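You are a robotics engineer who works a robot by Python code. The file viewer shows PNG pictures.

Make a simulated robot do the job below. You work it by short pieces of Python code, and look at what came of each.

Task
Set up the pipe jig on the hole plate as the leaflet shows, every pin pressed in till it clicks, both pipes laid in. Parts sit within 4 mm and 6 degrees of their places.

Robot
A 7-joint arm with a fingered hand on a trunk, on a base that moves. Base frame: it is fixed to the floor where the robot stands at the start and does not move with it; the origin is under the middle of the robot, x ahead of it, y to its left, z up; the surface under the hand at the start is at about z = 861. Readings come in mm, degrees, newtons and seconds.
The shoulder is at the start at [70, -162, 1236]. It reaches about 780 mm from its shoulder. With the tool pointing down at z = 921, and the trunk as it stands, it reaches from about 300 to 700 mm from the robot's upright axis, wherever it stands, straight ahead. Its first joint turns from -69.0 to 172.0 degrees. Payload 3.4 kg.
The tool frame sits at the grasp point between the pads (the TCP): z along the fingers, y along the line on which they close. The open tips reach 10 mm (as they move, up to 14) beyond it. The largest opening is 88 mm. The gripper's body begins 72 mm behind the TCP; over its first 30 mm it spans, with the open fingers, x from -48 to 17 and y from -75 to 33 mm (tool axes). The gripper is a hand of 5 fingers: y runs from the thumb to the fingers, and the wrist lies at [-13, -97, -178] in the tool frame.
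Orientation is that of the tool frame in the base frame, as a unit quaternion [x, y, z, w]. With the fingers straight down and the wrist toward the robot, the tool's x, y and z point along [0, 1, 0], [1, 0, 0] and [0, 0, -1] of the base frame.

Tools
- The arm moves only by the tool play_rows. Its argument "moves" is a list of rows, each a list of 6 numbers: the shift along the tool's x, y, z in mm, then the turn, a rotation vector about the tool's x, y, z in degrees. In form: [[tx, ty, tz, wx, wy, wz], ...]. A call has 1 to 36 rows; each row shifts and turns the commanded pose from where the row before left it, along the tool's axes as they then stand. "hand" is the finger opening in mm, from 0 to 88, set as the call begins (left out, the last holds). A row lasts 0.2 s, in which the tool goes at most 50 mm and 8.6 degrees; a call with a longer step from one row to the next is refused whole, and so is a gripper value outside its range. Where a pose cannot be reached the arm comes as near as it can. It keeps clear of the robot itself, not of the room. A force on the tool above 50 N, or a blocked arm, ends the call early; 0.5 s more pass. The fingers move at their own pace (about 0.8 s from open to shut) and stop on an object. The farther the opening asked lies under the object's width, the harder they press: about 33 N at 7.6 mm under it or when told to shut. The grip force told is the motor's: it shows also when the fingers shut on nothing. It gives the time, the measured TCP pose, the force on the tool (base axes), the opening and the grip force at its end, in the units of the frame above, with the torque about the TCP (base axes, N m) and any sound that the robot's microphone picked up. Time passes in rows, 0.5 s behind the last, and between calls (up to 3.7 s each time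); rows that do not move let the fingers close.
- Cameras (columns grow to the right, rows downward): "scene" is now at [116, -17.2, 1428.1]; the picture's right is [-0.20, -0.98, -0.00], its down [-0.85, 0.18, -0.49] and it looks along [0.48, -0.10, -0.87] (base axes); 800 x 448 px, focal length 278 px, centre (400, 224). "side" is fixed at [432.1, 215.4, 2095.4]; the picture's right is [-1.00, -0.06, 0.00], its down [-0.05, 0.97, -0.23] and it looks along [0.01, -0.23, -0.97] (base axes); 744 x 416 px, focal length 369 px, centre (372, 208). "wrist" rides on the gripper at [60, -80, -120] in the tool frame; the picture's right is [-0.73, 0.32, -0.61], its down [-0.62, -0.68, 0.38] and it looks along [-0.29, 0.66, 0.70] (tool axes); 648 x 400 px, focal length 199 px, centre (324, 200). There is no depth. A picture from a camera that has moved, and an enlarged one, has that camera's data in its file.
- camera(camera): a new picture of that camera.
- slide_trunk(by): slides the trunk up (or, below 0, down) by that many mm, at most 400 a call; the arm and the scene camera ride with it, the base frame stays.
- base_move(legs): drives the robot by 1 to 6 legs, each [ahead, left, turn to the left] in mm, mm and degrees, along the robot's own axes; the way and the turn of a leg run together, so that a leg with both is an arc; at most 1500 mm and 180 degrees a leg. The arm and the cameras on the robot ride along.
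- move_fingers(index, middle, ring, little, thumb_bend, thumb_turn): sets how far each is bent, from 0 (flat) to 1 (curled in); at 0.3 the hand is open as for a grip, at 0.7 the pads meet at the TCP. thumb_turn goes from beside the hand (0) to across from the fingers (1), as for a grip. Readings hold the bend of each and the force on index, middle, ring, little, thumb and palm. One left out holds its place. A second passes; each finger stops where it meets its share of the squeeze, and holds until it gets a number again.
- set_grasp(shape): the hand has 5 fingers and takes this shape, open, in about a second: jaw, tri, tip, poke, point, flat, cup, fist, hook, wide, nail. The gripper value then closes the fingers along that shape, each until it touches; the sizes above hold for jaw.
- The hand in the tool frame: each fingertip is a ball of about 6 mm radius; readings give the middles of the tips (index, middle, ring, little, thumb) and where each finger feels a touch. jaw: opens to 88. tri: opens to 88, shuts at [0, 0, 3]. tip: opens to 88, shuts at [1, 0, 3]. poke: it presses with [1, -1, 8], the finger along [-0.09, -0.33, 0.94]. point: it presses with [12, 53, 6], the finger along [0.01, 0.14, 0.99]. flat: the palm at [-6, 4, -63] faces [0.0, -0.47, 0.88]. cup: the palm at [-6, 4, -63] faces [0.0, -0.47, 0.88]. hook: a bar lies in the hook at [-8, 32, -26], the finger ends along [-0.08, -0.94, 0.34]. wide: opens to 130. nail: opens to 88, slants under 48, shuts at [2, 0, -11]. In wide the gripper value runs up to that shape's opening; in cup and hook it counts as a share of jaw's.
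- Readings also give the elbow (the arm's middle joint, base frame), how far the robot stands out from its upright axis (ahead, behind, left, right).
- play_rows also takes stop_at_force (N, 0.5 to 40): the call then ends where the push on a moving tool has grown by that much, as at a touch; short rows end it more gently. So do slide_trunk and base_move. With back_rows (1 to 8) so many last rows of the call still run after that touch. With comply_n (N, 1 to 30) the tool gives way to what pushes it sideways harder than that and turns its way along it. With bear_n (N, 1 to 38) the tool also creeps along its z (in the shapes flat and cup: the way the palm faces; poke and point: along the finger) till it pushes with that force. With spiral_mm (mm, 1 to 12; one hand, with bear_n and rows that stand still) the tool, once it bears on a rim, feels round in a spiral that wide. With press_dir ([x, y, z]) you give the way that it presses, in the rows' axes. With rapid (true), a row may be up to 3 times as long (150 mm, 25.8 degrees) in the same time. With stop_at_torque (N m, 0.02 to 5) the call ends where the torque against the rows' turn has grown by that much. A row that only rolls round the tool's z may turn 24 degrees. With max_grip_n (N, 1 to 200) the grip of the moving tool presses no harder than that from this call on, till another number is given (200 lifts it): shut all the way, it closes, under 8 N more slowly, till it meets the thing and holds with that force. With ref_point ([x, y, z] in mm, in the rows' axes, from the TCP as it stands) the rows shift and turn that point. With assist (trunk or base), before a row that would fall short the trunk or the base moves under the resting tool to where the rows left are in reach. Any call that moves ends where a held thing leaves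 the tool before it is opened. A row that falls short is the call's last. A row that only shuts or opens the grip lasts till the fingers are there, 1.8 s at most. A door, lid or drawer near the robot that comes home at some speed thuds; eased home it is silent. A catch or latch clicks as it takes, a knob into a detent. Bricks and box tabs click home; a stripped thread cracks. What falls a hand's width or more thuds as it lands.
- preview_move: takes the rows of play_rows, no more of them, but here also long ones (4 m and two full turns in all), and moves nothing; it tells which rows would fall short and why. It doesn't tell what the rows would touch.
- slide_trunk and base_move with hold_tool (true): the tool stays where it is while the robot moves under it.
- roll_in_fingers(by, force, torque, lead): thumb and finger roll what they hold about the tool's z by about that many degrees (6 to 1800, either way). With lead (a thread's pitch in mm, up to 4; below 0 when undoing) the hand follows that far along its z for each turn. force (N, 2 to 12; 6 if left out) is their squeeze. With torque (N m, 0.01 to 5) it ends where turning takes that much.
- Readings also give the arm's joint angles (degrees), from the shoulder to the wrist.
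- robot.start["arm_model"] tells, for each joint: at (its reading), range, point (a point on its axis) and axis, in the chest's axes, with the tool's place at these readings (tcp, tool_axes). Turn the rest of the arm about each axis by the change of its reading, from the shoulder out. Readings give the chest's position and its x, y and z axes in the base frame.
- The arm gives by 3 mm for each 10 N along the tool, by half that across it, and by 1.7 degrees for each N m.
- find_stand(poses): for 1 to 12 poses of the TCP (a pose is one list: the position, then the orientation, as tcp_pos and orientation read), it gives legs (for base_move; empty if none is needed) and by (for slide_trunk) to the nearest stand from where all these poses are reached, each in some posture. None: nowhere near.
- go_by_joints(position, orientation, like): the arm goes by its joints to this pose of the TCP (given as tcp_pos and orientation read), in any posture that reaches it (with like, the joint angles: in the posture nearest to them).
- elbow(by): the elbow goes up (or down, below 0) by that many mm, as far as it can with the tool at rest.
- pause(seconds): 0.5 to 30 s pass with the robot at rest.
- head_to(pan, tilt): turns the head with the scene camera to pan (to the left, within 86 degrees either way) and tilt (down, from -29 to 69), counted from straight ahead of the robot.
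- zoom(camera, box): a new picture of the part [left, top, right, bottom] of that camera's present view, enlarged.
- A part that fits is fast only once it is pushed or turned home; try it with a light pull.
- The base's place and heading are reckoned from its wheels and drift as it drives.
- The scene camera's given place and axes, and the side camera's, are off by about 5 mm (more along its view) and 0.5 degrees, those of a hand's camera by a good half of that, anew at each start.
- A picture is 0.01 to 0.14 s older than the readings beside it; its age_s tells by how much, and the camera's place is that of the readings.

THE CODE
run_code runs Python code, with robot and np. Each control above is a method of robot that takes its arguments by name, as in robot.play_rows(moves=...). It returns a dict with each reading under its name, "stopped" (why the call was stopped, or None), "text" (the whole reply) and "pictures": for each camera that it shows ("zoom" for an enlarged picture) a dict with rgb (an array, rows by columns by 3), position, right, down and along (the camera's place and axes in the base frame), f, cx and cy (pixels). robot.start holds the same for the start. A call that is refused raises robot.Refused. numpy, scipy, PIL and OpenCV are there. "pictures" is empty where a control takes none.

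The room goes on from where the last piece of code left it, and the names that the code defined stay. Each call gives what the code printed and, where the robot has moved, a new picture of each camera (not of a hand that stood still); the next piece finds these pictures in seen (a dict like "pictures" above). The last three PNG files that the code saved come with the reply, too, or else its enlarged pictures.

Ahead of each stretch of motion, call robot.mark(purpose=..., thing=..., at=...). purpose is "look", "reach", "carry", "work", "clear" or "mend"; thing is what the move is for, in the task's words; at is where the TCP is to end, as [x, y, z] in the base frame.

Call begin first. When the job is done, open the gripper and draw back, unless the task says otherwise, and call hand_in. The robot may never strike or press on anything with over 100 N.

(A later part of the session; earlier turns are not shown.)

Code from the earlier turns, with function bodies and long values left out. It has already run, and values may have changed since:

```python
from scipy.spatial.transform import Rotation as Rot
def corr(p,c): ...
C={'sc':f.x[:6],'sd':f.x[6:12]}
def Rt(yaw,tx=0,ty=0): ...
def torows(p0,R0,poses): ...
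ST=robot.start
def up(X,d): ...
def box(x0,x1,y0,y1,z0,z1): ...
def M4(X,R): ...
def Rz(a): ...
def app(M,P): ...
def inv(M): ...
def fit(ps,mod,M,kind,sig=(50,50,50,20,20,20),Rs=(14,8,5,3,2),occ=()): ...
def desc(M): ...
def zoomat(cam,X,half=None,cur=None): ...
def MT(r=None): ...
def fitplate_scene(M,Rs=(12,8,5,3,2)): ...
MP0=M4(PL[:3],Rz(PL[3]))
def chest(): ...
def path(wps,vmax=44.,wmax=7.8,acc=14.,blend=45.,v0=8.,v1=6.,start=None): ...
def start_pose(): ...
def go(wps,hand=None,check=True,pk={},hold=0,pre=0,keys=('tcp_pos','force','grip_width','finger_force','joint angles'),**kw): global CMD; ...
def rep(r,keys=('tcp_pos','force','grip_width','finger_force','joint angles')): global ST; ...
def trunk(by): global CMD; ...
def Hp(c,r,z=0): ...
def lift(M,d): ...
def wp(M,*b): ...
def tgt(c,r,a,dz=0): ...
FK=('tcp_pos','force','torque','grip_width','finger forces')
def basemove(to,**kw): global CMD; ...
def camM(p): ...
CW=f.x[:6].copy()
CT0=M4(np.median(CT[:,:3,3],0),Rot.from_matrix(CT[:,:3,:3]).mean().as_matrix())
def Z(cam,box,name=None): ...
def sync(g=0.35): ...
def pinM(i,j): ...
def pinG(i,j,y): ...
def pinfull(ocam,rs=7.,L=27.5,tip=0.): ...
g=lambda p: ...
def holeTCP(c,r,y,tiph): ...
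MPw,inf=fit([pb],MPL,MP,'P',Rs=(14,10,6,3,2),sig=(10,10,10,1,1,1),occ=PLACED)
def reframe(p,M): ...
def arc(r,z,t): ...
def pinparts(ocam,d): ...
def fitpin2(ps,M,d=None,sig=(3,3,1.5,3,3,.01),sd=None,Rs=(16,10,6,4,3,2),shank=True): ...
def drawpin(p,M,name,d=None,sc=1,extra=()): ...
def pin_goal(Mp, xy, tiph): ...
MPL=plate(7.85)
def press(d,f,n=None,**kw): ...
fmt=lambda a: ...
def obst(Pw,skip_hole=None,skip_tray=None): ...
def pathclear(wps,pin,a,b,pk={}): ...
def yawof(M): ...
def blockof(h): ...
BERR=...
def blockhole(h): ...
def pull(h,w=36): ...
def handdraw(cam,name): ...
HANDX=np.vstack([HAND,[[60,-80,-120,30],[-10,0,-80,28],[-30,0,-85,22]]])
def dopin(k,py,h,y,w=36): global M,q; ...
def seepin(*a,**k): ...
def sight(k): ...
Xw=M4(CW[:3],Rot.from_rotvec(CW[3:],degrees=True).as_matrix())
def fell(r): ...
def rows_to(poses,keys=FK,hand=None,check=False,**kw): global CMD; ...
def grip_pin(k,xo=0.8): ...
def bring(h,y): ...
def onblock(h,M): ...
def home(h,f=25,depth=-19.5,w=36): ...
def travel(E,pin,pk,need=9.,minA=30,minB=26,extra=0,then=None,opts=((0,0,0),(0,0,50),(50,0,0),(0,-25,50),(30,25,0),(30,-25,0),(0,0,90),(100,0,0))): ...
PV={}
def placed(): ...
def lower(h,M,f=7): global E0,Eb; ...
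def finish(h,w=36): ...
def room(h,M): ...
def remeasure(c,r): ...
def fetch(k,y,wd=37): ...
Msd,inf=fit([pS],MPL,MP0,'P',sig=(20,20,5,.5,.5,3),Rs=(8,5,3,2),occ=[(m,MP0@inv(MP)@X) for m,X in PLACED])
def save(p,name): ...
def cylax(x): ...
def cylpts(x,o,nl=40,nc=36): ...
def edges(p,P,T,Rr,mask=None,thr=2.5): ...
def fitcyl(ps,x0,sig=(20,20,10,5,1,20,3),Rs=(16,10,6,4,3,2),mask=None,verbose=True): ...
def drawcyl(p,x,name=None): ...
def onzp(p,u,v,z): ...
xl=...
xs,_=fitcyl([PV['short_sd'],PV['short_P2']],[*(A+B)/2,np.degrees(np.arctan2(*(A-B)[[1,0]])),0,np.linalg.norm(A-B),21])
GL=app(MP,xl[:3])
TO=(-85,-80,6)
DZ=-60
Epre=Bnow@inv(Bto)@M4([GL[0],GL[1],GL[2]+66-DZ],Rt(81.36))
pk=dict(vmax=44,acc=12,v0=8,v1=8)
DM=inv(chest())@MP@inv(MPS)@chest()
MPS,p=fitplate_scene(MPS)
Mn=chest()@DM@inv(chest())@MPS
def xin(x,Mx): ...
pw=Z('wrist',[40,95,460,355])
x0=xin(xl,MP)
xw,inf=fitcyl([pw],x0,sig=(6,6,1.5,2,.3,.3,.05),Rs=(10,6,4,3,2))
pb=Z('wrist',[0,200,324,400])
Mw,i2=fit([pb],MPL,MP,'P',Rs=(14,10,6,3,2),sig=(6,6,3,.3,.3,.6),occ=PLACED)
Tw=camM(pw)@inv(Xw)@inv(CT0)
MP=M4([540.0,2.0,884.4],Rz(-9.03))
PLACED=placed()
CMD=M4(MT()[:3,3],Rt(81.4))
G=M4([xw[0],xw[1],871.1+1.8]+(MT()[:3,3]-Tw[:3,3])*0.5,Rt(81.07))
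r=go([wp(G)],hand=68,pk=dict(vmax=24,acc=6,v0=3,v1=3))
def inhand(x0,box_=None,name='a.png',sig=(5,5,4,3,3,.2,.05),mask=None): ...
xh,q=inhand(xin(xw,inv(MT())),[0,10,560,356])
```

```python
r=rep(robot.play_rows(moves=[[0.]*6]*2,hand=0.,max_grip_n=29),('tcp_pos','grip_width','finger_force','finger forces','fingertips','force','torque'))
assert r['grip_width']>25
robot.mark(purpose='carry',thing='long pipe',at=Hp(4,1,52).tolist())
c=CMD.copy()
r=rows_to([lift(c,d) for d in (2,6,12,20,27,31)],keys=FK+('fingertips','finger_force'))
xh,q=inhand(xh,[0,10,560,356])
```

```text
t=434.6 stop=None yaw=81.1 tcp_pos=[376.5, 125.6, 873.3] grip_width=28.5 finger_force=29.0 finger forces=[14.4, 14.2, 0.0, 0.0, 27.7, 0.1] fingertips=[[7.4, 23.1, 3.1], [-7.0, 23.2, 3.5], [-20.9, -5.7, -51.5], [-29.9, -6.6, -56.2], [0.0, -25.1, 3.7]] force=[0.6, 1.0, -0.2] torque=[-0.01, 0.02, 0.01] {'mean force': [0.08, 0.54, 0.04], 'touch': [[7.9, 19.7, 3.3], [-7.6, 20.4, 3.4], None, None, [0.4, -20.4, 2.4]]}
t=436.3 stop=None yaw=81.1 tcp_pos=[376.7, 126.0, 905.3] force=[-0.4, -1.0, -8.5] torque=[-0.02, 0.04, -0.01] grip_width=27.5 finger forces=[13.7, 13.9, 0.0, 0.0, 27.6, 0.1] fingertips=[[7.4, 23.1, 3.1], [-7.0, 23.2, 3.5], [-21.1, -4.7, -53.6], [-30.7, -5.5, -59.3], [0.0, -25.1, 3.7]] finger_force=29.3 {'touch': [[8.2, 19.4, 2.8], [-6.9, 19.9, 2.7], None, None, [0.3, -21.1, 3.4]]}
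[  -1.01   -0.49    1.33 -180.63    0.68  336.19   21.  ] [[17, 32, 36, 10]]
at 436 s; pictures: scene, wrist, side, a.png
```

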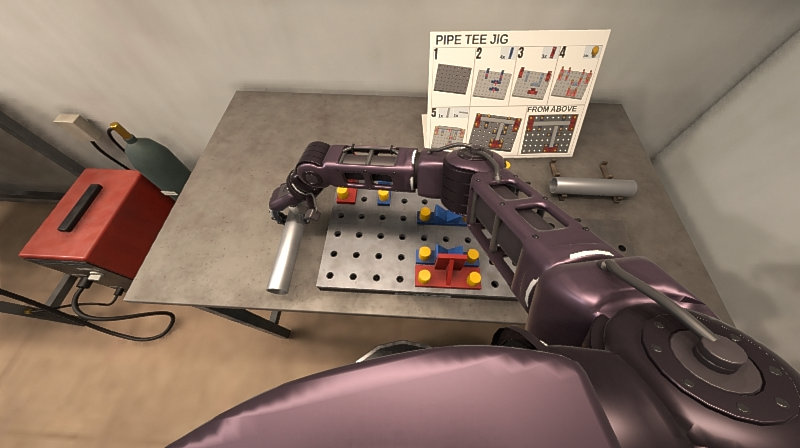

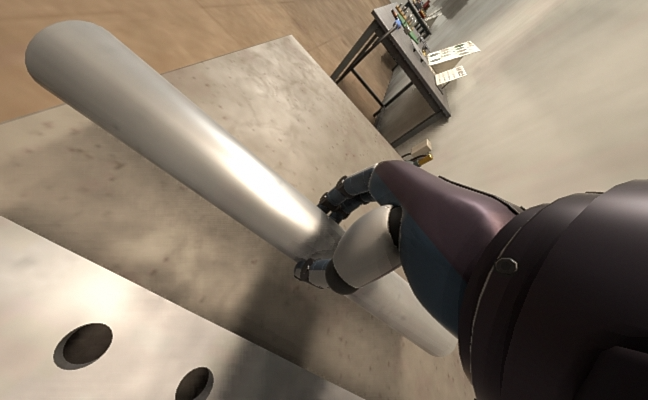

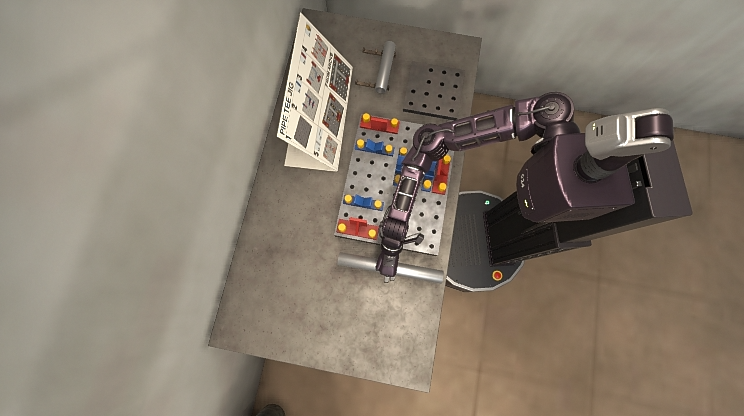

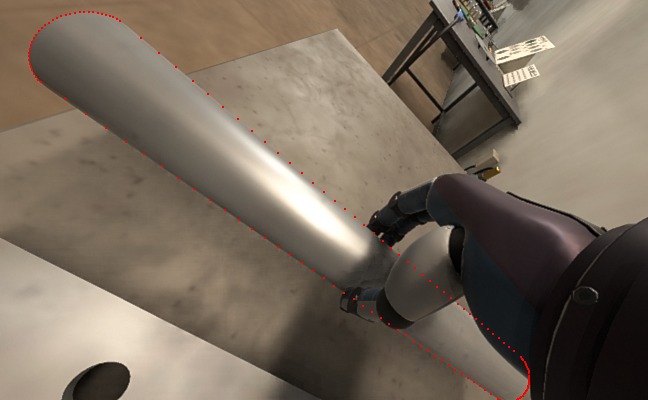

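```python
def pipesph(x): 
    s=np.linspace(-0.5,0.5,25)*(x[5]);return np.c_[x[:3]+s[:,None]*cylax(x),np.full(25,21.)]
def pclear(wps,x,pk,extra=None,skip=0):
    ps=[start_pose()]+path(wps,**pk);sp=np.vstack([HANDX,pipesph(x)]) if x is not None else HANDX;out=[]
    for (X0,R0),(X1,R1) in zip(ps[:-1],ps[1:]):
        b=1e3
        for t in (0.33,0.66,1):
            X=X0+t*(X1-X0);R=Rot.from_rotvec(t*Rot.from_matrix(R1@R0.T).as_rotvec()).as_matrix()@R0;P=X+sp[:,:3]@R.T
            d=obst(P)
            if extra: d=np.minimum(d,extra(P))
            b=min(b,(d-sp[:,3]).min())
        out.append(int(b))
    return out
def pipeM(x):
    d=cylax(x);y=np.cross([0,0,1],d);y/=np.linalg.norm(y);return M4(x[:3],np.stack([d,y,np.cross(d,y)],1))
E=M4(Hp(4,1,109+1.3)+Rt(-9.03)@[1.0,0.5,0],Rt(-9.03-0.6));print(xin(xh,inv(MP)@E))
pk=dict(vmax=34,wmax=6.0,acc=7,v0=6,v1=2.5)
a=M4([CMD[0,3],CMD[1,3],884.4+126],CMD[:3,:3])
w=[wp(a,45),wp(lift(E,18),30),wp(E)]
cl=pclear(w,xh,pk);print(cl)
t=robot.preview_move(moves=torows(*start_pose(),path(w,**pk)+[wp(lift(E,-d)) for d in (20,40,62)]))['text'];print(t[:200])
if t.startswith('every') and min(cl[:-3])>=12:
    r=go(w,pk=pk,check=False,keys=FK+('joint angles',));sync()
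```

```text
[ -50.   -200.    108.97  -89.97   -0.68  336.19   21.  ]
[31, 39, 54, 68, 75, 60, 37, 24, 24, 25, 28, 35, 42, 45, 48, 45, 39, 33, 29, 28, 24, 17, 10, 8]
every row is in reach
fingertips at the last pose, as now bent (base frame): [[483.0, -183.0, 928.0], [481.0, -198.0, 928.0], [451.0, -207.0, 985.0], [449.0, -217.0, 990.0], [435.0, -183.0, 928.0]]
t=442.0 stop=None yaw=-9.7 tcp_pos=[459.0, -187.7, 993.7] force=[-0.2, -0.6, -8.5] torque=[0.01, -0.02, -0.02] grip_width=26.6 finger forces=[13.6, 13.8, 0.1, 0.1, 27.6, 0.0] joint angles=[89.3, 45.2, -108.1, 110.7, 44.0, -71.7, 94.3] 
   rows 24 err [-0.9 -0.9 -1. ] [ 0.1   0.24 -0.03]
at 442 s; pictures: scene, wrist, side
```

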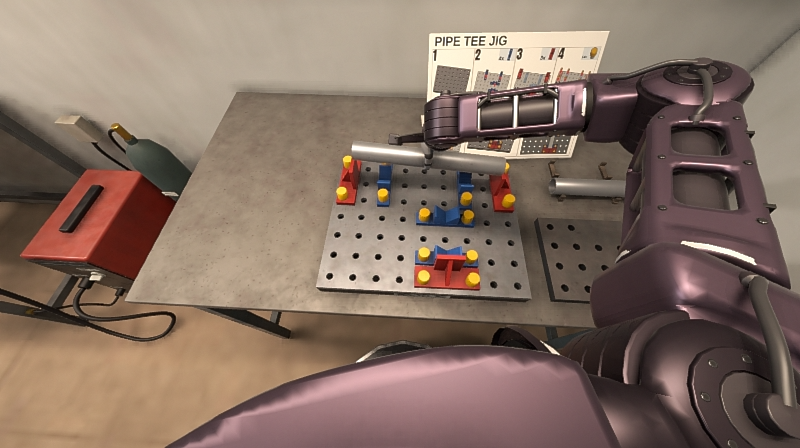

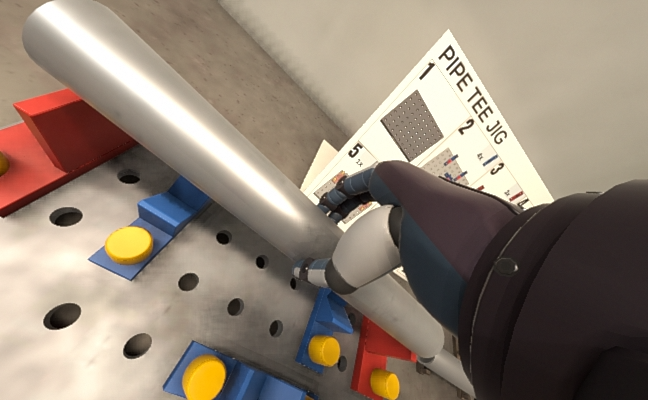

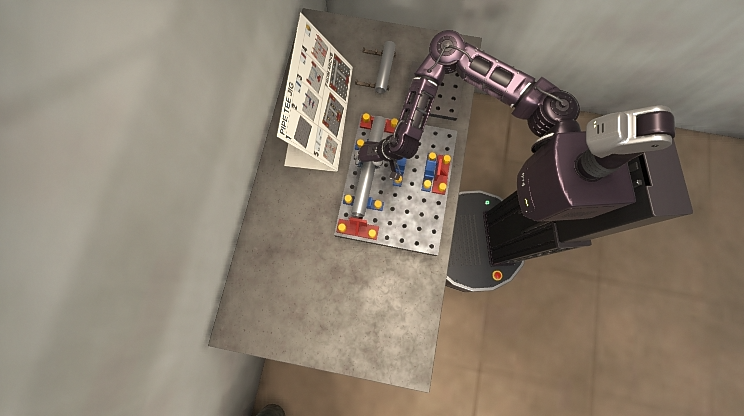

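```python
def views(x):
    global MPS,MPw,Msd
    Pm=pipeM(x);bx=app(Pm,box(-x[5]/2-15,x[5]/2+15,-25,25,-25,25))
    MPS,_=fitplate_scene(MPS,Rs=(5,3,2))
    qs=reframe(corr(zoomat('scene',app(MPS,bx)),C['sc']),MPS)
    pS=corr(zoomat('side',app(MP0,box(-330,30,-430,30,0,0))),C['sd']);Msd,inf=fit([pS],MPL,Msd,'P',sig=(5,5,1,.1,.1,1),Rs=(5,3,2),occ=[(m,Msd@inv(MP)@X) for m,X in PLACED]);print('side plate',desc(Msd),inf['inl'])
    qd=reframe(corr(zoomat('side',app(Msd,bx)),C['sd']),Msd)
    pw=corr(robot.camera(camera='wrist')['pictures']['wrist'],CW);pb=Z('wrist',[20,140,440,400])
    MPw,inf=fit([pb],MPL,MP,'P',Rs=(10,6,3,2),sig=(6,6,6,.6,.6,.6),occ=PLACED);print('wrist plate',desc(MPw),inf['n'],inf['inl'])
    return qs,qd,reframe(pw,MPw)
x0=xin(xh,inv(MP)@MT());print(x0)
qs,qd,qw=views(x0)
sg=(6,6,6,3,3,.3,.05)
for nm,ps in (('scene+side',[qs,qd]),('wrist',[qw]),('all',[qs,qd,qw])):
    print(nm,end=' ');xp,_=fitcyl(ps,x0,sig=sg,Rs=(10,6,4,3,2))
drawcyl(qs,xp,'a.png');drawcyl(qd,xp,'b.png');drawcyl(qw,xp,'c.png')
remeasure(0,1);remeasure(8,1)
```

```text
[ -50.73 -201.06  107.97  -90.     -0.74  336.19   21.  ]
plate [543.17  -0.21 880.71  -8.93   0.01  -0.03] 828 820 0.34
side plate [543.08   9.85 880.83  -7.99   0.01  -0.02] 672
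wrist plate [539.98   1.56 884.57  -9.08  -0.01   0.05] 211 205
scene+side [ -51.33 -202.02  108.71  -91.02   -3.06  336.16   20.99] [[10, 18, 30, 11], [29, 34, 35, 5]]
wrist [ -54.06 -201.8   111.01  -92.06   -2.36  336.2    21.  ] [[13, 35, 22, 14]]
all [ -51.19 -201.91  105.14  -90.89   -4.8   336.45   21.  ] [[31, 36, 32, 26], [29, 31, 35, 30], [31, 36, 21, 34]]
side rel [-0.35  0.16  0.06] 192 0.09 344 319 0.25
side rel [-0.12 -0.17  0.07] 99 0.1 175 152 0.22
at 442 s; pictures: a.png, b.png, c.png
```

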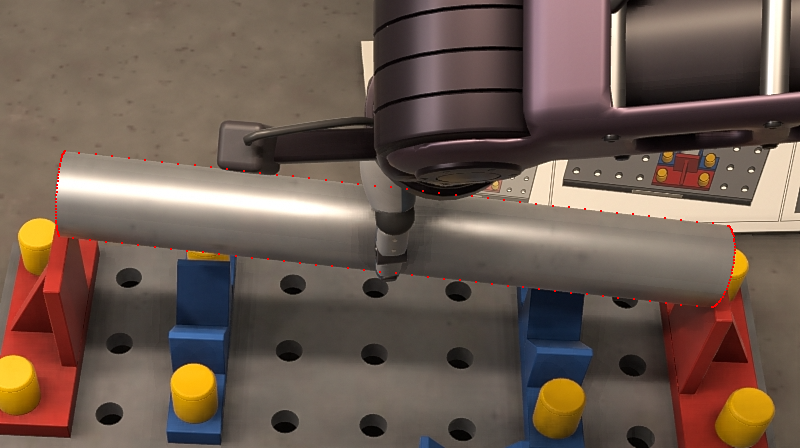

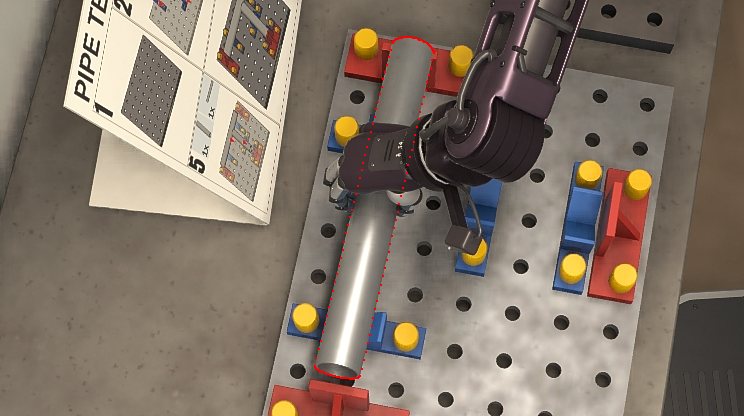

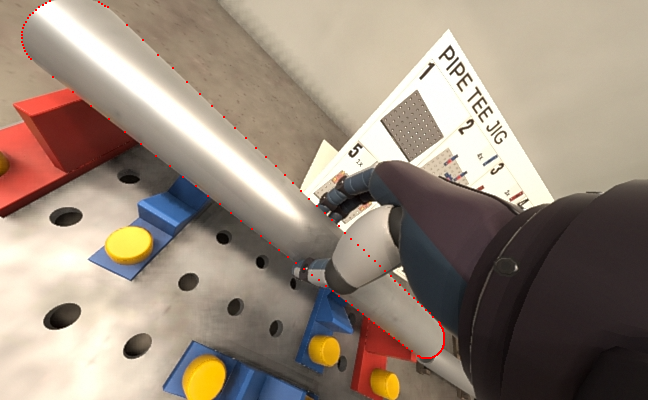

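```python
x1=xp.copy();x1[5]=336.2
for nm,ps in (('scene+side',[qs,qd]),('wrist',[qw]),('scene',[qs]),('all',[qs,qd,qw])):
    print(nm,end=' ');xp,_=fitcyl(ps,x1,sig=(4,4,4,2,2,1,.05),Rs=(5,3,2))
def ends(x):
    d=cylax(x);u=np.cross(d,np.cross([0,0,1],d));u/=np.linalg.norm(u)
    for s in (-1,1): print('   end',(x[:3]+s*x[5]/2*d).round(1),'bottom',(x[:3]+s*x[5]/2*d-21*u).round(1),'top',(x[:3]+s*x[5]/2*d+21*u).round(1))
ends(xp);print('in hand',xin(xp,inv(MT())@MPw))
print({k:ST[k] for k in ('fingertips','touch','torque','force','finger forces')})
for c,r,a in ((0,1,-180),(8,1,0)): print(app(tgt(c,r,a)@M4([*BERR[c,r][:2],0],Rz(BERR[c,r][2])),[0,30,78]))
Z('scene',[470,145,530,190],'a.png');Z('scene',[325,135,385,180],'b.png')
```

```text
scene+side [ -51.09 -202.01  104.96  -90.86   -4.84  336.9    20.99] [[32, 36, 31, 31], [29, 30, 35, 31]]
wrist [ -51.21 -201.8   105.22  -90.89   -4.81  336.07   21.  ] [[31, 36, 21, 34]]
scene [ -51.32 -201.85  105.22  -91.03   -4.66  336.53   20.99] [[31, 36, 32, 29]]
all [ -51.09 -202.    104.99  -90.87   -4.82  336.84   20.99] [[31, 36, 31, 31], [29, 30, 35, 31], [31, 36, 21, 34]]
   end [-48.5 -34.2 119.2] bottom [-48.5 -32.4  98.2] top [-48.6 -36.  140.1]
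   end [ -53.6 -369.8   90.8] bottom [ -53.6 -368.    69.9] top [ -53.7 -371.6  111.8]
in hand [  -2.45   -0.95    4.32 -179.73    4.82  336.84   20.99]
{'fingertips': [[7.4, 23.1, 3.1], [-5.9, 23.7, 3.6], [-21.1, -3.9, -55.3], [-31.5, -4.7, -60.5], [0.5, -24.5, 2.5]], 'touch': [[8.3, 19.6, 2.6], [-6.8, 19.6, 3.4], None, None, [0.9, -22.2, 3.6]], 'torque': [0.01, -0.02, -0.02], 'force': [-0.2, -0.6, -8.5], 'finger forces': [13.6, 13.8, 0.1, 0.1, 27.6, 0.0]}
[-49.62 -30.16  78.  ]
[ -50.15 -370.17   78.  ]
at 442 s; pictures: a.png, b.png
```

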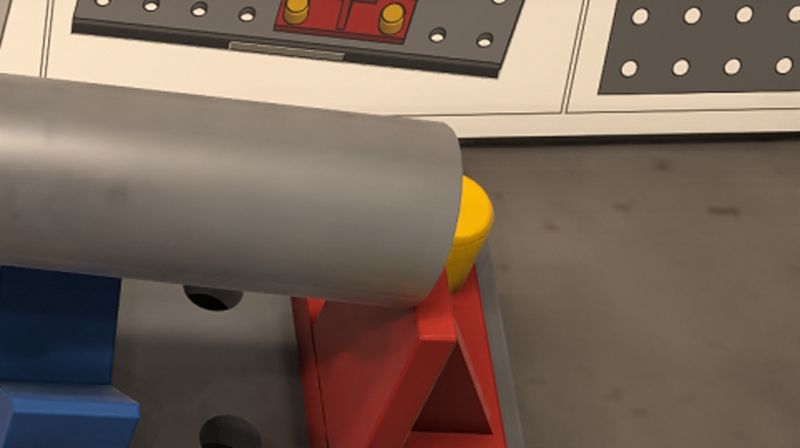

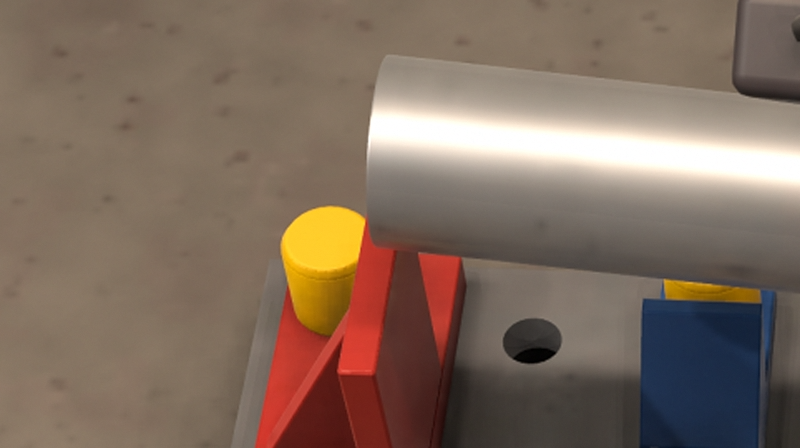

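```python
def pipeseq(x,goal,steps,az):
    # x: pipe in plate frame now; steps: (share of levelling, centre height); keeps the bottom line's middle on a straight way
    P0=pipeM(x)@M4([0,0,-21],np.eye(3));P1=pipeM(np.r_[goal[0],goal[1],50,az,0,x[5:]])@M4([0,0,-21],np.eye(3))
    rv=Rot.from_matrix(P1[:3,:3]@P0[:3,:3].T).as_rotvec();out=[]
    for s,z in steps:
        X=P0[:3,3]+s*(P1[:3,3]-P0[:3,3]);X[2]=z-21;T=M4(X,Rot.from_rotvec(s*rv).as_matrix()@P0[:3,:3])
        out.append(MP@T@inv(P0)@inv(MP)@CMD)
    return out
xp[5]=336.3
seq=pipeseq(xp,(-50,-200.15),[(0.12,104),(0.35,101),(0.6,97.5),(0.85,94),(1,91),(1,87),(1,84)],-90)
r=rows_to(seq,check=True,max_grip_n=33,keys=FK+('fingertips',))
x0=np.array([-50,-200.15,84,-90,0,336.3,21])
qs,qd,qw=views(x0)
def best(ps,x0,de=(0,-2.5,2.5,-5,5),dz=(0,-3)):
    b=None
    for e in de:
        for z in dz:
            x,inf=fitcyl(ps,x0+[0,0,z,0,e,0,0],sig=(5,5,5,3,3,.3,.05),Rs=(10,6,4,3,2),verbose=False);s=np.sum(inf)
            if b is None or s>b[0]: b=(s,x,inf)
    print(b[1].round(2),b[2]);return b[1]
xp=best([qs,qd,qw],x0);ends(xp);print('in hand',xin(xp,inv(MT())@MPw))
drawcyl(qs,xp,'a.png')
```

```text
t=443.9 stop=None yaw=-8.7 tcp_pos=[461.5, -185.0, 971.9] force=[-0.5, 0.6, -8.3] torque=[0.04, 0.01, -0.03] grip_width=25.9 finger forces=[15.3, 16.0, 0.0, 0.0, 31.3, 0.0] fingertips=[[7.4, 23.1, 3.1], [-5.9, 23.7, 3.6], [-21.1, -3.9, -55.3], [-31.5, -4.7, -60.5], [-0.3, -25.6, 2.9]] {'touch': [[8.4, 20.7, 2.7], [-6.1, 20.0, 4.0], None, None, [0.4, -20.9, 3.0]]}
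plate [543.15  -0.23 880.48  -8.93   0.04  -0.05] 764 743 0.34
side plate [543.1    9.83 880.83  -8.     0.01  -0.03] 655
wrist plate [539.48   3.   883.38  -8.96  -0.04  -0.01] 188 184
[ -49.37 -199.56   84.22  -88.97    0.51  336.36   21.  ] [[35, 35, 35, 30], [30, 32, 29, 36], [26, 35, 29, 30]]
   end [-52.4 -31.4  82.7] bottom [-52.4 -31.6  61.7] top [-52.4 -31.2 103.7]
   end [ -46.4 -367.7   85.7] bottom [ -46.3 -367.9   64.7] top [ -46.4 -367.5  106.7]
in hand [ -1.34  -1.67   4.43 179.24   4.12 336.36  21.  ]
at 444 s; pictures: scene, wrist, side, a.png
```

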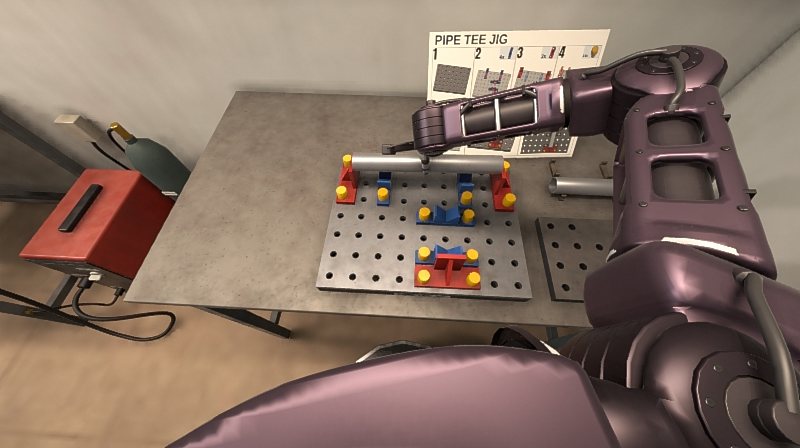

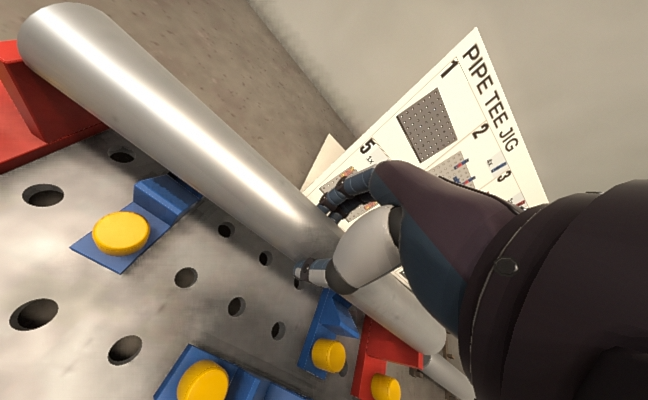

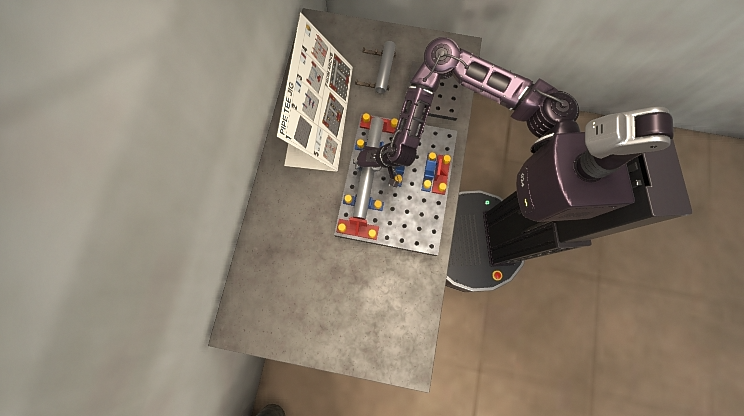

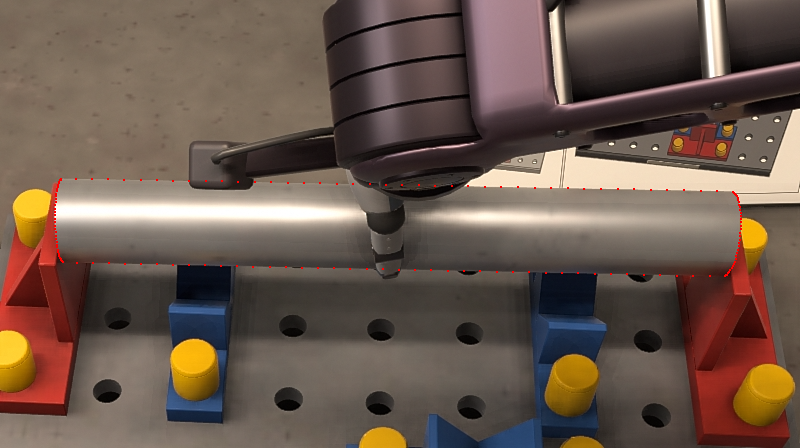

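```python
seq=pipeseq(xp,(-50,-200.0),[(0.2,80),(0.45,75),(0.7,70),(0.9,65),(1,60),(1,56),(1,53),(1,50.5),(1,48.5),(1,47)],-90)
r=rows_to(seq,check=True,stop_at_force=7.5,keys=FK+('fingertips',))
x0=np.array([-50,-200.,50,-90,0,336.3,21])
qs,qd,qw=views(x0)
xp=best([qs,qd,qw],x0,de=(0,),dz=(0,));ends(xp);print('in hand',xin(xp,inv(MT())@MPw))
drawcyl(qs,xp,'a.png')
```

```text
t=446.1 stop=None yaw=-9.7 tcp_pos=[461.6, -185.5, 937.2] force=[-0.2, 0.1, -4.2] torque=[0.0, 0.0, 0.05] grip_width=26.0 finger forces=[16.1, 16.9, 0.1, 0.0, 32.3, 0.1] fingertips=[[7.4, 23.1, 3.1], [-5.9, 23.7, 3.6], [-21.1, -3.9, -55.3], [-31.5, -4.7, -60.5], [1.4, -23.5, 1.5]] {'touch': [[7.3, 19.9, 4.0], [-5.9, 19.4, 4.2], None, None, [0.8, -20.5, 2.9]]}
plate [543.22  -0.24 880.6   -8.93   0.02  -0.05] 721 684 0.34
side plate [543.07   9.83 880.8   -7.99   0.01  -0.03] 675
wrist plate [538.93   3.38 884.37  -9.08   0.05   0.01] 119 112
[ -49.89 -199.16   49.46  -89.94    0.02  336.47   21.01] [[28, 29, 36, 34], [28, 34, 14, 36], [24, 33, 27, 30]]
   end [-50.1 -30.9  49.4] bottom [-50.1 -30.9  28.4] top [-50.1 -30.9  70.4]
   end [ -49.7 -367.4   49.5] bottom [ -49.7 -367.4   28.5] top [ -49.7 -367.4   70.5]
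in hand [ -0.24  -3.27   3.38 179.35   4.15 336.47  21.01]
at 446 s; pictures: scene, wrist, side, a.png
```

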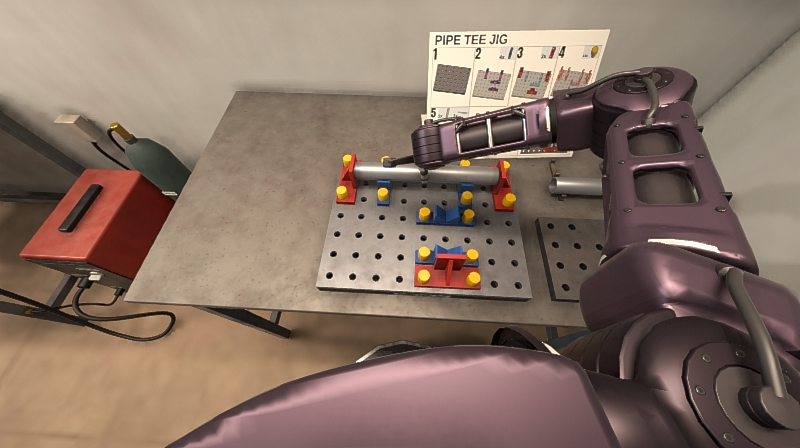

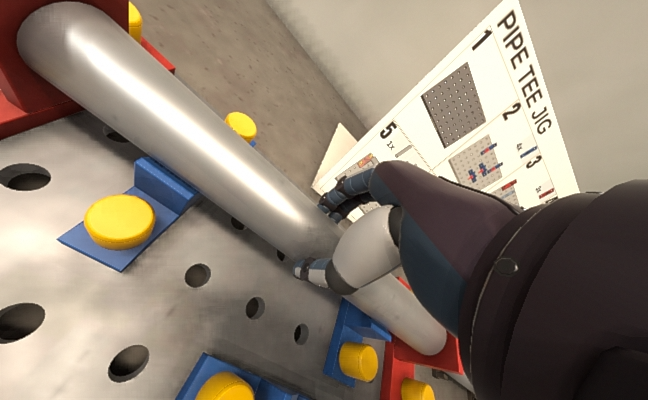

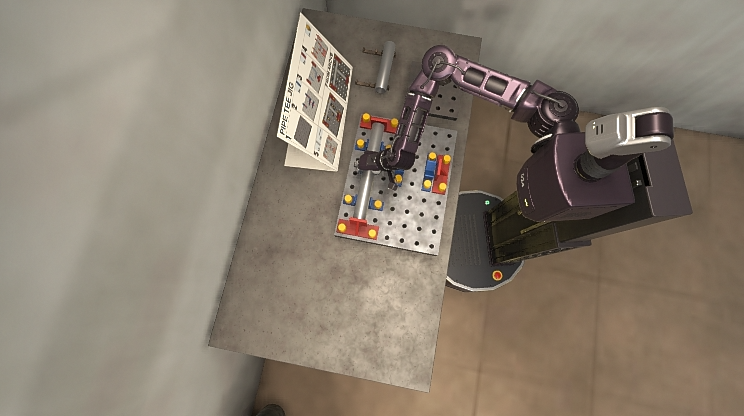

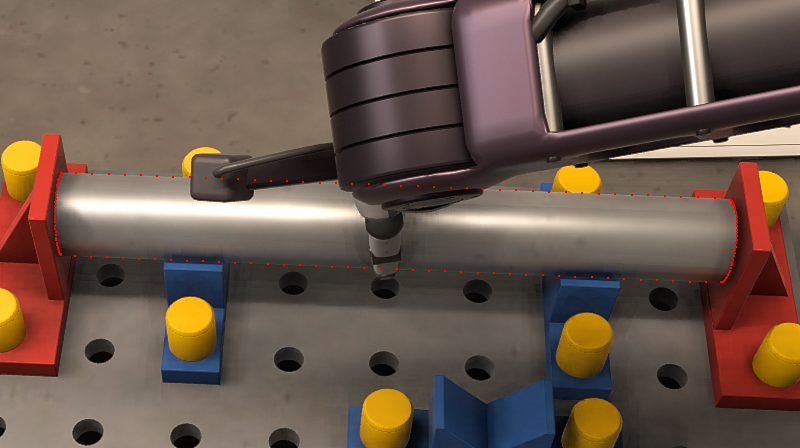

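```python
XLONG=xp.copy()
robot.mark(purpose='clear',thing='long pipe',at=up(CMD[:3,3],55).tolist())
r=rep(robot.play_rows(moves=[[0.]*6],hand=66.),('tcp_pos','grip_width','force','fingertips'))
def longd(Pw):
    P=app(inv(MP),Pw);return np.hypot(np.hypot(P[:,0]+50,P[:,2]-49.7),np.maximum(np.abs(P[:,1]+200)-168,0))-21
xs2,_=fitcyl([PV['short_sd'],PV['short_P2'],PV['short_P3']],xs,sig=(5,5,5,2,1,3,.05),Rs=(6,4,3,2));xs=xs2;xs[4]=0;xs[5:]=[195,21]
GS=app(MP,xs[:3]);PS=app(MP,[-170.5,-250,49.7]);print(GS,PS)
Eh=M4(up(GS,64),Rt(-9.03));pk=dict(vmax=44,acc=11,v0=8,v1=4)
w=[wp(M4(up(CMD[:3,3],60),Rt(-9)),30),wp(lift(Eh,45),45),wp(Eh)]
print(pclear(w,None,pk,longd))
print(robot.preview_move(moves=torows(*start_pose(),path(w,**pk)+[wp(lift(Eh,-d)) for d in (30,62)]))['text'][:200])
Ep=M4(up(PS,60),Rt(81))
for zc in (884.4+128,884.4+160):
  w2=[wp(lift(Eh,-60),1),wp(M4([GS[0],GS[1],zc],Eh[:3,:3]),40),wp(M4([PS[0],PS[1],zc],Ep[:3,:3]),25),wp(lift(Ep,-58))]
  p1=path(w,**pk);p2=path(w2,start=wp(Eh),**pk);ps=p1[1::2]+[p1[-1]]+p2[1::2]+[p2[-1]];print(len(ps))
  print(robot.preview_move(moves=torows(*start_pose(),ps))['text'][:300])
```

```text
t=448.2 stop=None yaw=-9.7 tcp_pos=[459.3, -185.3, 934.8] grip_width=64.6 force=[0.6, 0.2, 0.3] fingertips=[[7.0, 39.3, 3.0], [-7.4, 39.0, 3.0], [-21.0, -6.5, -46.4], [-29.8, -6.9, -51.5], [-0.4, -40.0, 2.2]] {'mean force': [0.04, -0.14, -0.34]}
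[ -26.06 -630.01   -5.22   89.97   -0.04  195.05   20.97] [[40, 39, 27, 33], [40, 40, 30, 24], [35, 40, 28, 14]]
[ 415.39 -616.12  879.18] [ 332.38 -218.14  934.1 ]
[-3, 0, 13, 30, 33, 32, 21, 21, 39, 73, 76, 75, 73, 61, 44, 33, 29]
every row is in reach
fingertips at the last pose, as now bent (base frame): [[455.0, -615.0, 876.0], [453.0, -629.0, 876.0], [407.0, -636.0, 925.0], [404.0, -645.0, 931.0], [376.0, -610.0, 877.0]]
21
every row is in reach
fingertips at the last pose, as now bent (base frame): [[332.0, -179.0, 931.0], [345.0, -181.0, 931.0], [352.0, -228.0, 980.0], [361.0, -230.0, 986.0], [326.0, -258.0, 932.0]]
21
every row is in reach
fingertips at the last pose, as now bent (base frame): [[332.0, -179.0, 931.0], [345.0, -181.0, 931.0], [352.0, -228.0, 980.0], [361.0, -230.0, 986.0], [326.0, -258.0, 932.0]]
at 448 s; pictures: scene, wrist, side
```

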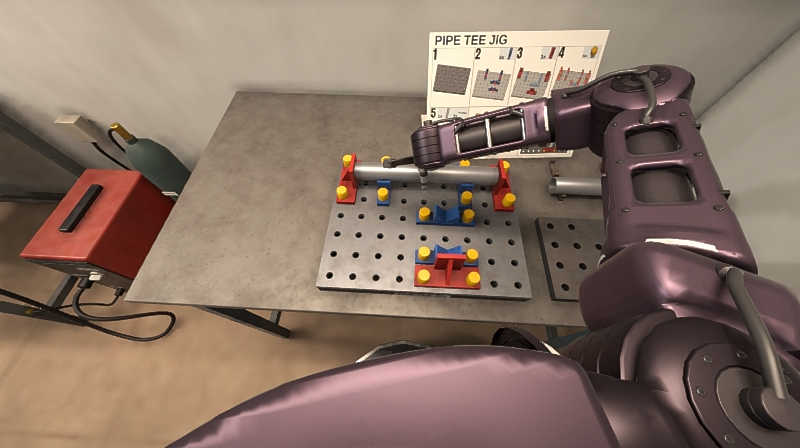

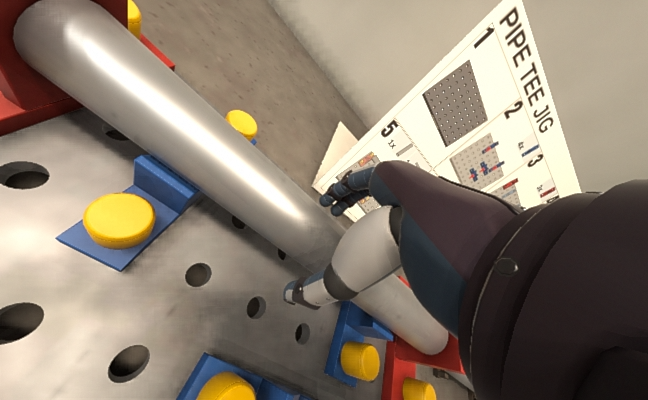

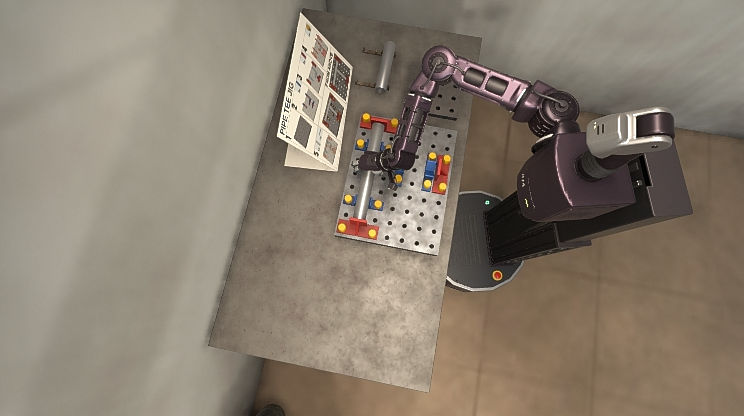

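```python
robot.mark(purpose='reach',thing='short pipe',at=up(GS,4).tolist())
r=go(w,pk=pk);sync()
assert r['stopped'] is None and not fell(r)
xh,q=inhand(xin(xin(xs,MP),inv(MT())),[100,130,470,358],sig=(6,6,2,2,.5,.2,.05))
print(xin(xin(xs,MP),inv(MT())))
```

```text
t=452.6 stop=None yaw=-9.1 tcp_pos=[415.1, -615.0, 938.1] force=[-0.1, 0.2, 0.0] grip_width=64.6 finger_force=0.1 joint angles=[86.6, 81.3, -120.0, 65.4, 113.0, -23.1, -11.5] 
   rows 17 err [-0.3  1.1 -5.1] [ 0.25  0.06 -0.05]
[  0.09   1.01  59.35   0.05   0.27 195.    21.  ] [[32, 30, 26, 36]]
[ -1.3    0.56  58.91  -0.02   0.24 195.    21.  ]
at 453 s; pictures: scene, wrist, side, a.png
```

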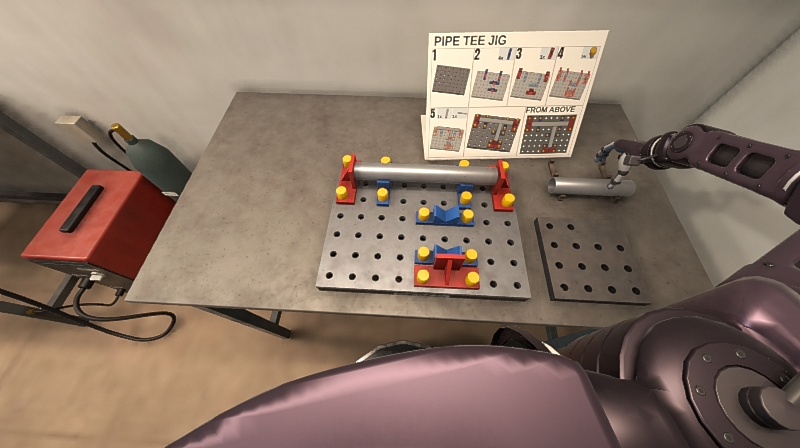

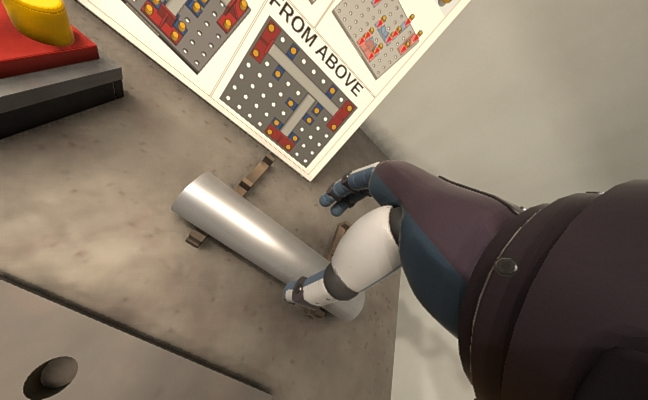

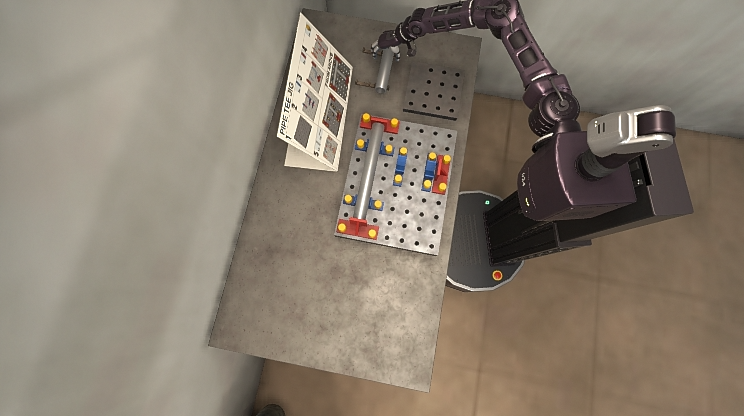

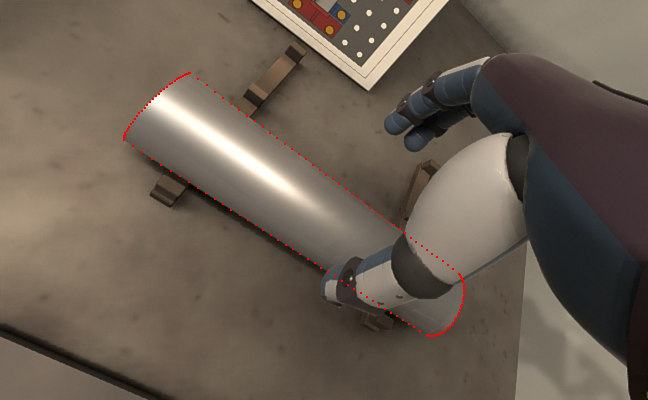

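```python
Tn=MT();Xc=app(Tn,xh[:3]);print(Xc,CMD[:3,3],ST['chest position'])
G=M4(Xc+[0,0,5.3]+Rt(-9)@[0,0.5,0],Rt(-9.1))
r=go([wp(G)],pk=dict(vmax=22,acc=6,v0=4,v1=2.5));
xh,q=inhand(xin(xin(xh,Tn),inv(MT())),[60,100,480,360],sig=(4,4,2,2,.5,.2,.05))
```

```text
[ 416.04 -614.81  878.74] [ 415.29 -615.73  941.4 ] [-83.3, -85.1, 1262.6]
t=454.6 stop=None yaw=-9.1 tcp_pos=[416.6, -615.6, 884.4] force=[0.4, 0.3, 0.1] grip_width=64.6 finger_force=0.1 joint angles=[68.1, 74.7, -111.1, 55.9, 133.5, -17.2, -29.1] 
   rows 7 err [ 0.1 -0.7  0.4] [0.25 0.06 0.02]
[ -0.34  -0.68   3.33   0.06   0.34 195.    21.01] [[32, 27, 29, 35]]
at 455 s; pictures: scene, wrist, side, a.png
```

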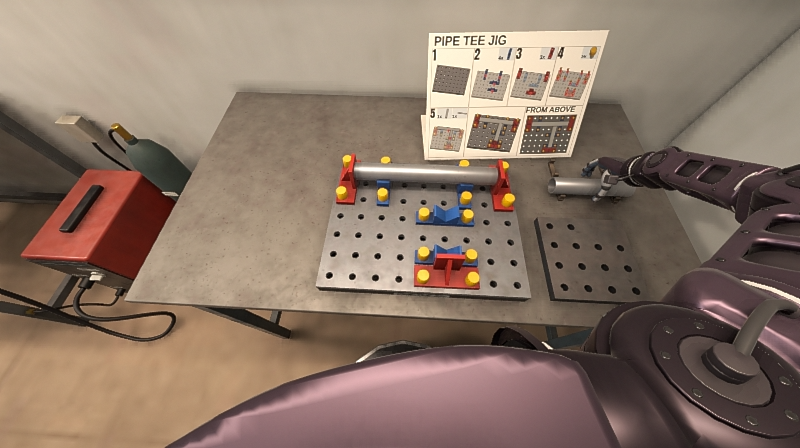

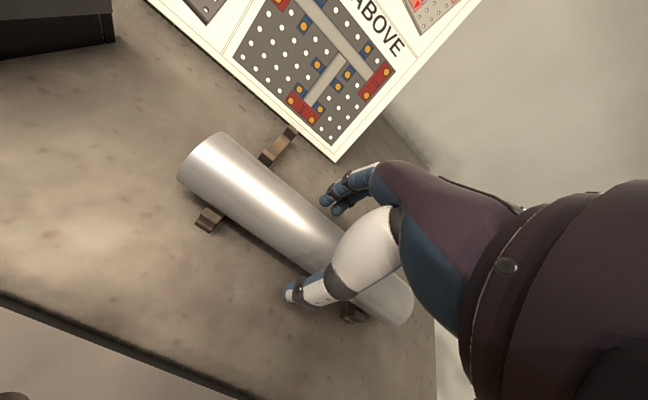

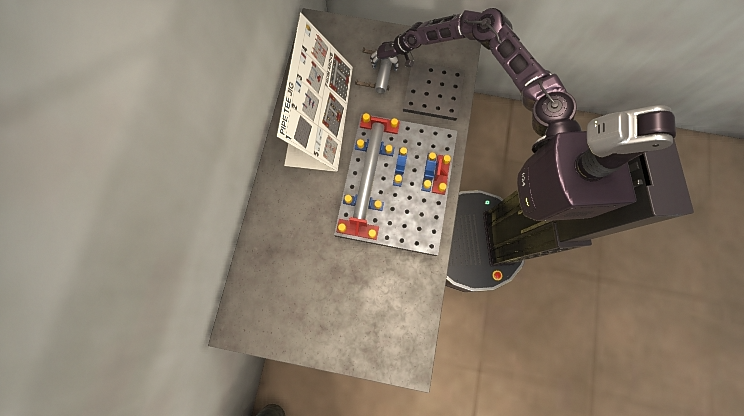

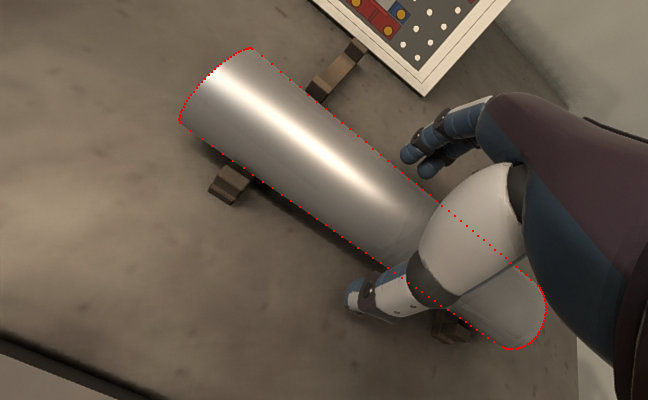

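```python
r=rep(robot.play_rows(moves=[[0,0,-1.,0,0,0]]+[[0.]*6]*4,hand=0.,max_grip_n=31),('tcp_pos','grip_width','finger_force','finger forces','fingertips','force','torque'))
CMD=lift(CMD,1)
assert r['grip_width']>20 and r['finger_force']>20
robot.mark(purpose='carry',thing='short pipe',at=up(PS,5).tolist())
c=CMD.copy()
r=rows_to([lift(c,d) for d in (2,6,12,20,27,31)],keys=FK+('fingertips','finger_force'),check=True)
xh,q=inhand(xh+[0,0,1,0,0,0,0],[60,100,480,360],sig=(4,4,3,2,3,.2,.05))
def pdist(Pw):
    return longd(Pw)
pk=dict(vmax=36,wmax=6.5,acc=8,v0=6,v1=2.5)
Ep=M4(up(PS,60+xh[2]+4),Rt(80.97))
zc=884.4+132
w=[wp(M4([CMD[0,3],CMD[1,3],zc],CMD[:3,:3]),60),wp(M4([PS[0],PS[1],zc],Ep[:3,:3]),25),wp(Ep)]
print(pclear(w,xh,pk,longd))
print(robot.preview_move(moves=torows(*start_pose(),path(w,**pk)+[wp(lift(Ep,-d)) for d in (20,45,68)]))['text'][:200])
```

```text
t=457.1 stop=None yaw=-8.9 tcp_pos=[417.7, -615.9, 884.3] grip_width=26.9 finger_force=30.4 finger forces=[16.0, 14.9, 0.0, 0.0, 30.8, 0.0] fingertips=[[8.5, 22.2, 2.6], [-9.7, 23.4, 2.8], [-20.1, -5.2, -54.1], [-30.4, -6.0, -57.9], [0.1, -24.6, 2.8]] force=[-0.7, 1.4, 1.1] torque=[-0.01, 0.01, 0.05] {'mean force': [-0.1, 1.03, 0.13], 'touch': [[8.0, 19.7, 2.6], [-8.6, 19.5, 3.1], None, None, [0.2, -22.1, 3.3]]}
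t=459.0 stop=None yaw=-9.1 tcp_pos=[418.2, -615.0, 915.8] force=[0.0, 0.9, -4.9] torque=[0.0, -0.04, -0.01] grip_width=27.0 finger forces=[14.9, 14.7, 0.0, 0.1, 29.0, 0.0] fingertips=[[7.1, 21.8, 3.7], [-9.7, 23.4, 2.8], [-21.2, -3.5, -55.3], [-30.1, -3.6, -59.1], [0.1, -24.6, 2.8]] finger_force=31.0 {'touch': [[6.8, 20.0, 3.0], [-9.0, 20.6, 2.7], None, None, [0.7, -21.8, 3.1]]}
[ -1.17  -1.09   5.4    0.07   1.2  194.99  21.01] [[30, 27, 29, 35]]
[-14, -6, 9, 33, 60, 79, 74, 60, 55, 56, 56, 49, 39, 30, 28, 29, 30, 27, 25, 22, 15, 12]
every row is in reach
fingertips at the last pose, as now bent (base frame): [[329.0, -196.0, 933.0], [345.0, -198.0, 933.0], [352.0, -226.0, 991.0], [362.0, -228.0, 995.0], [328.0, -244.0, 933.0]]
at 459 s; pictures: scene, wrist, side, a.png
```

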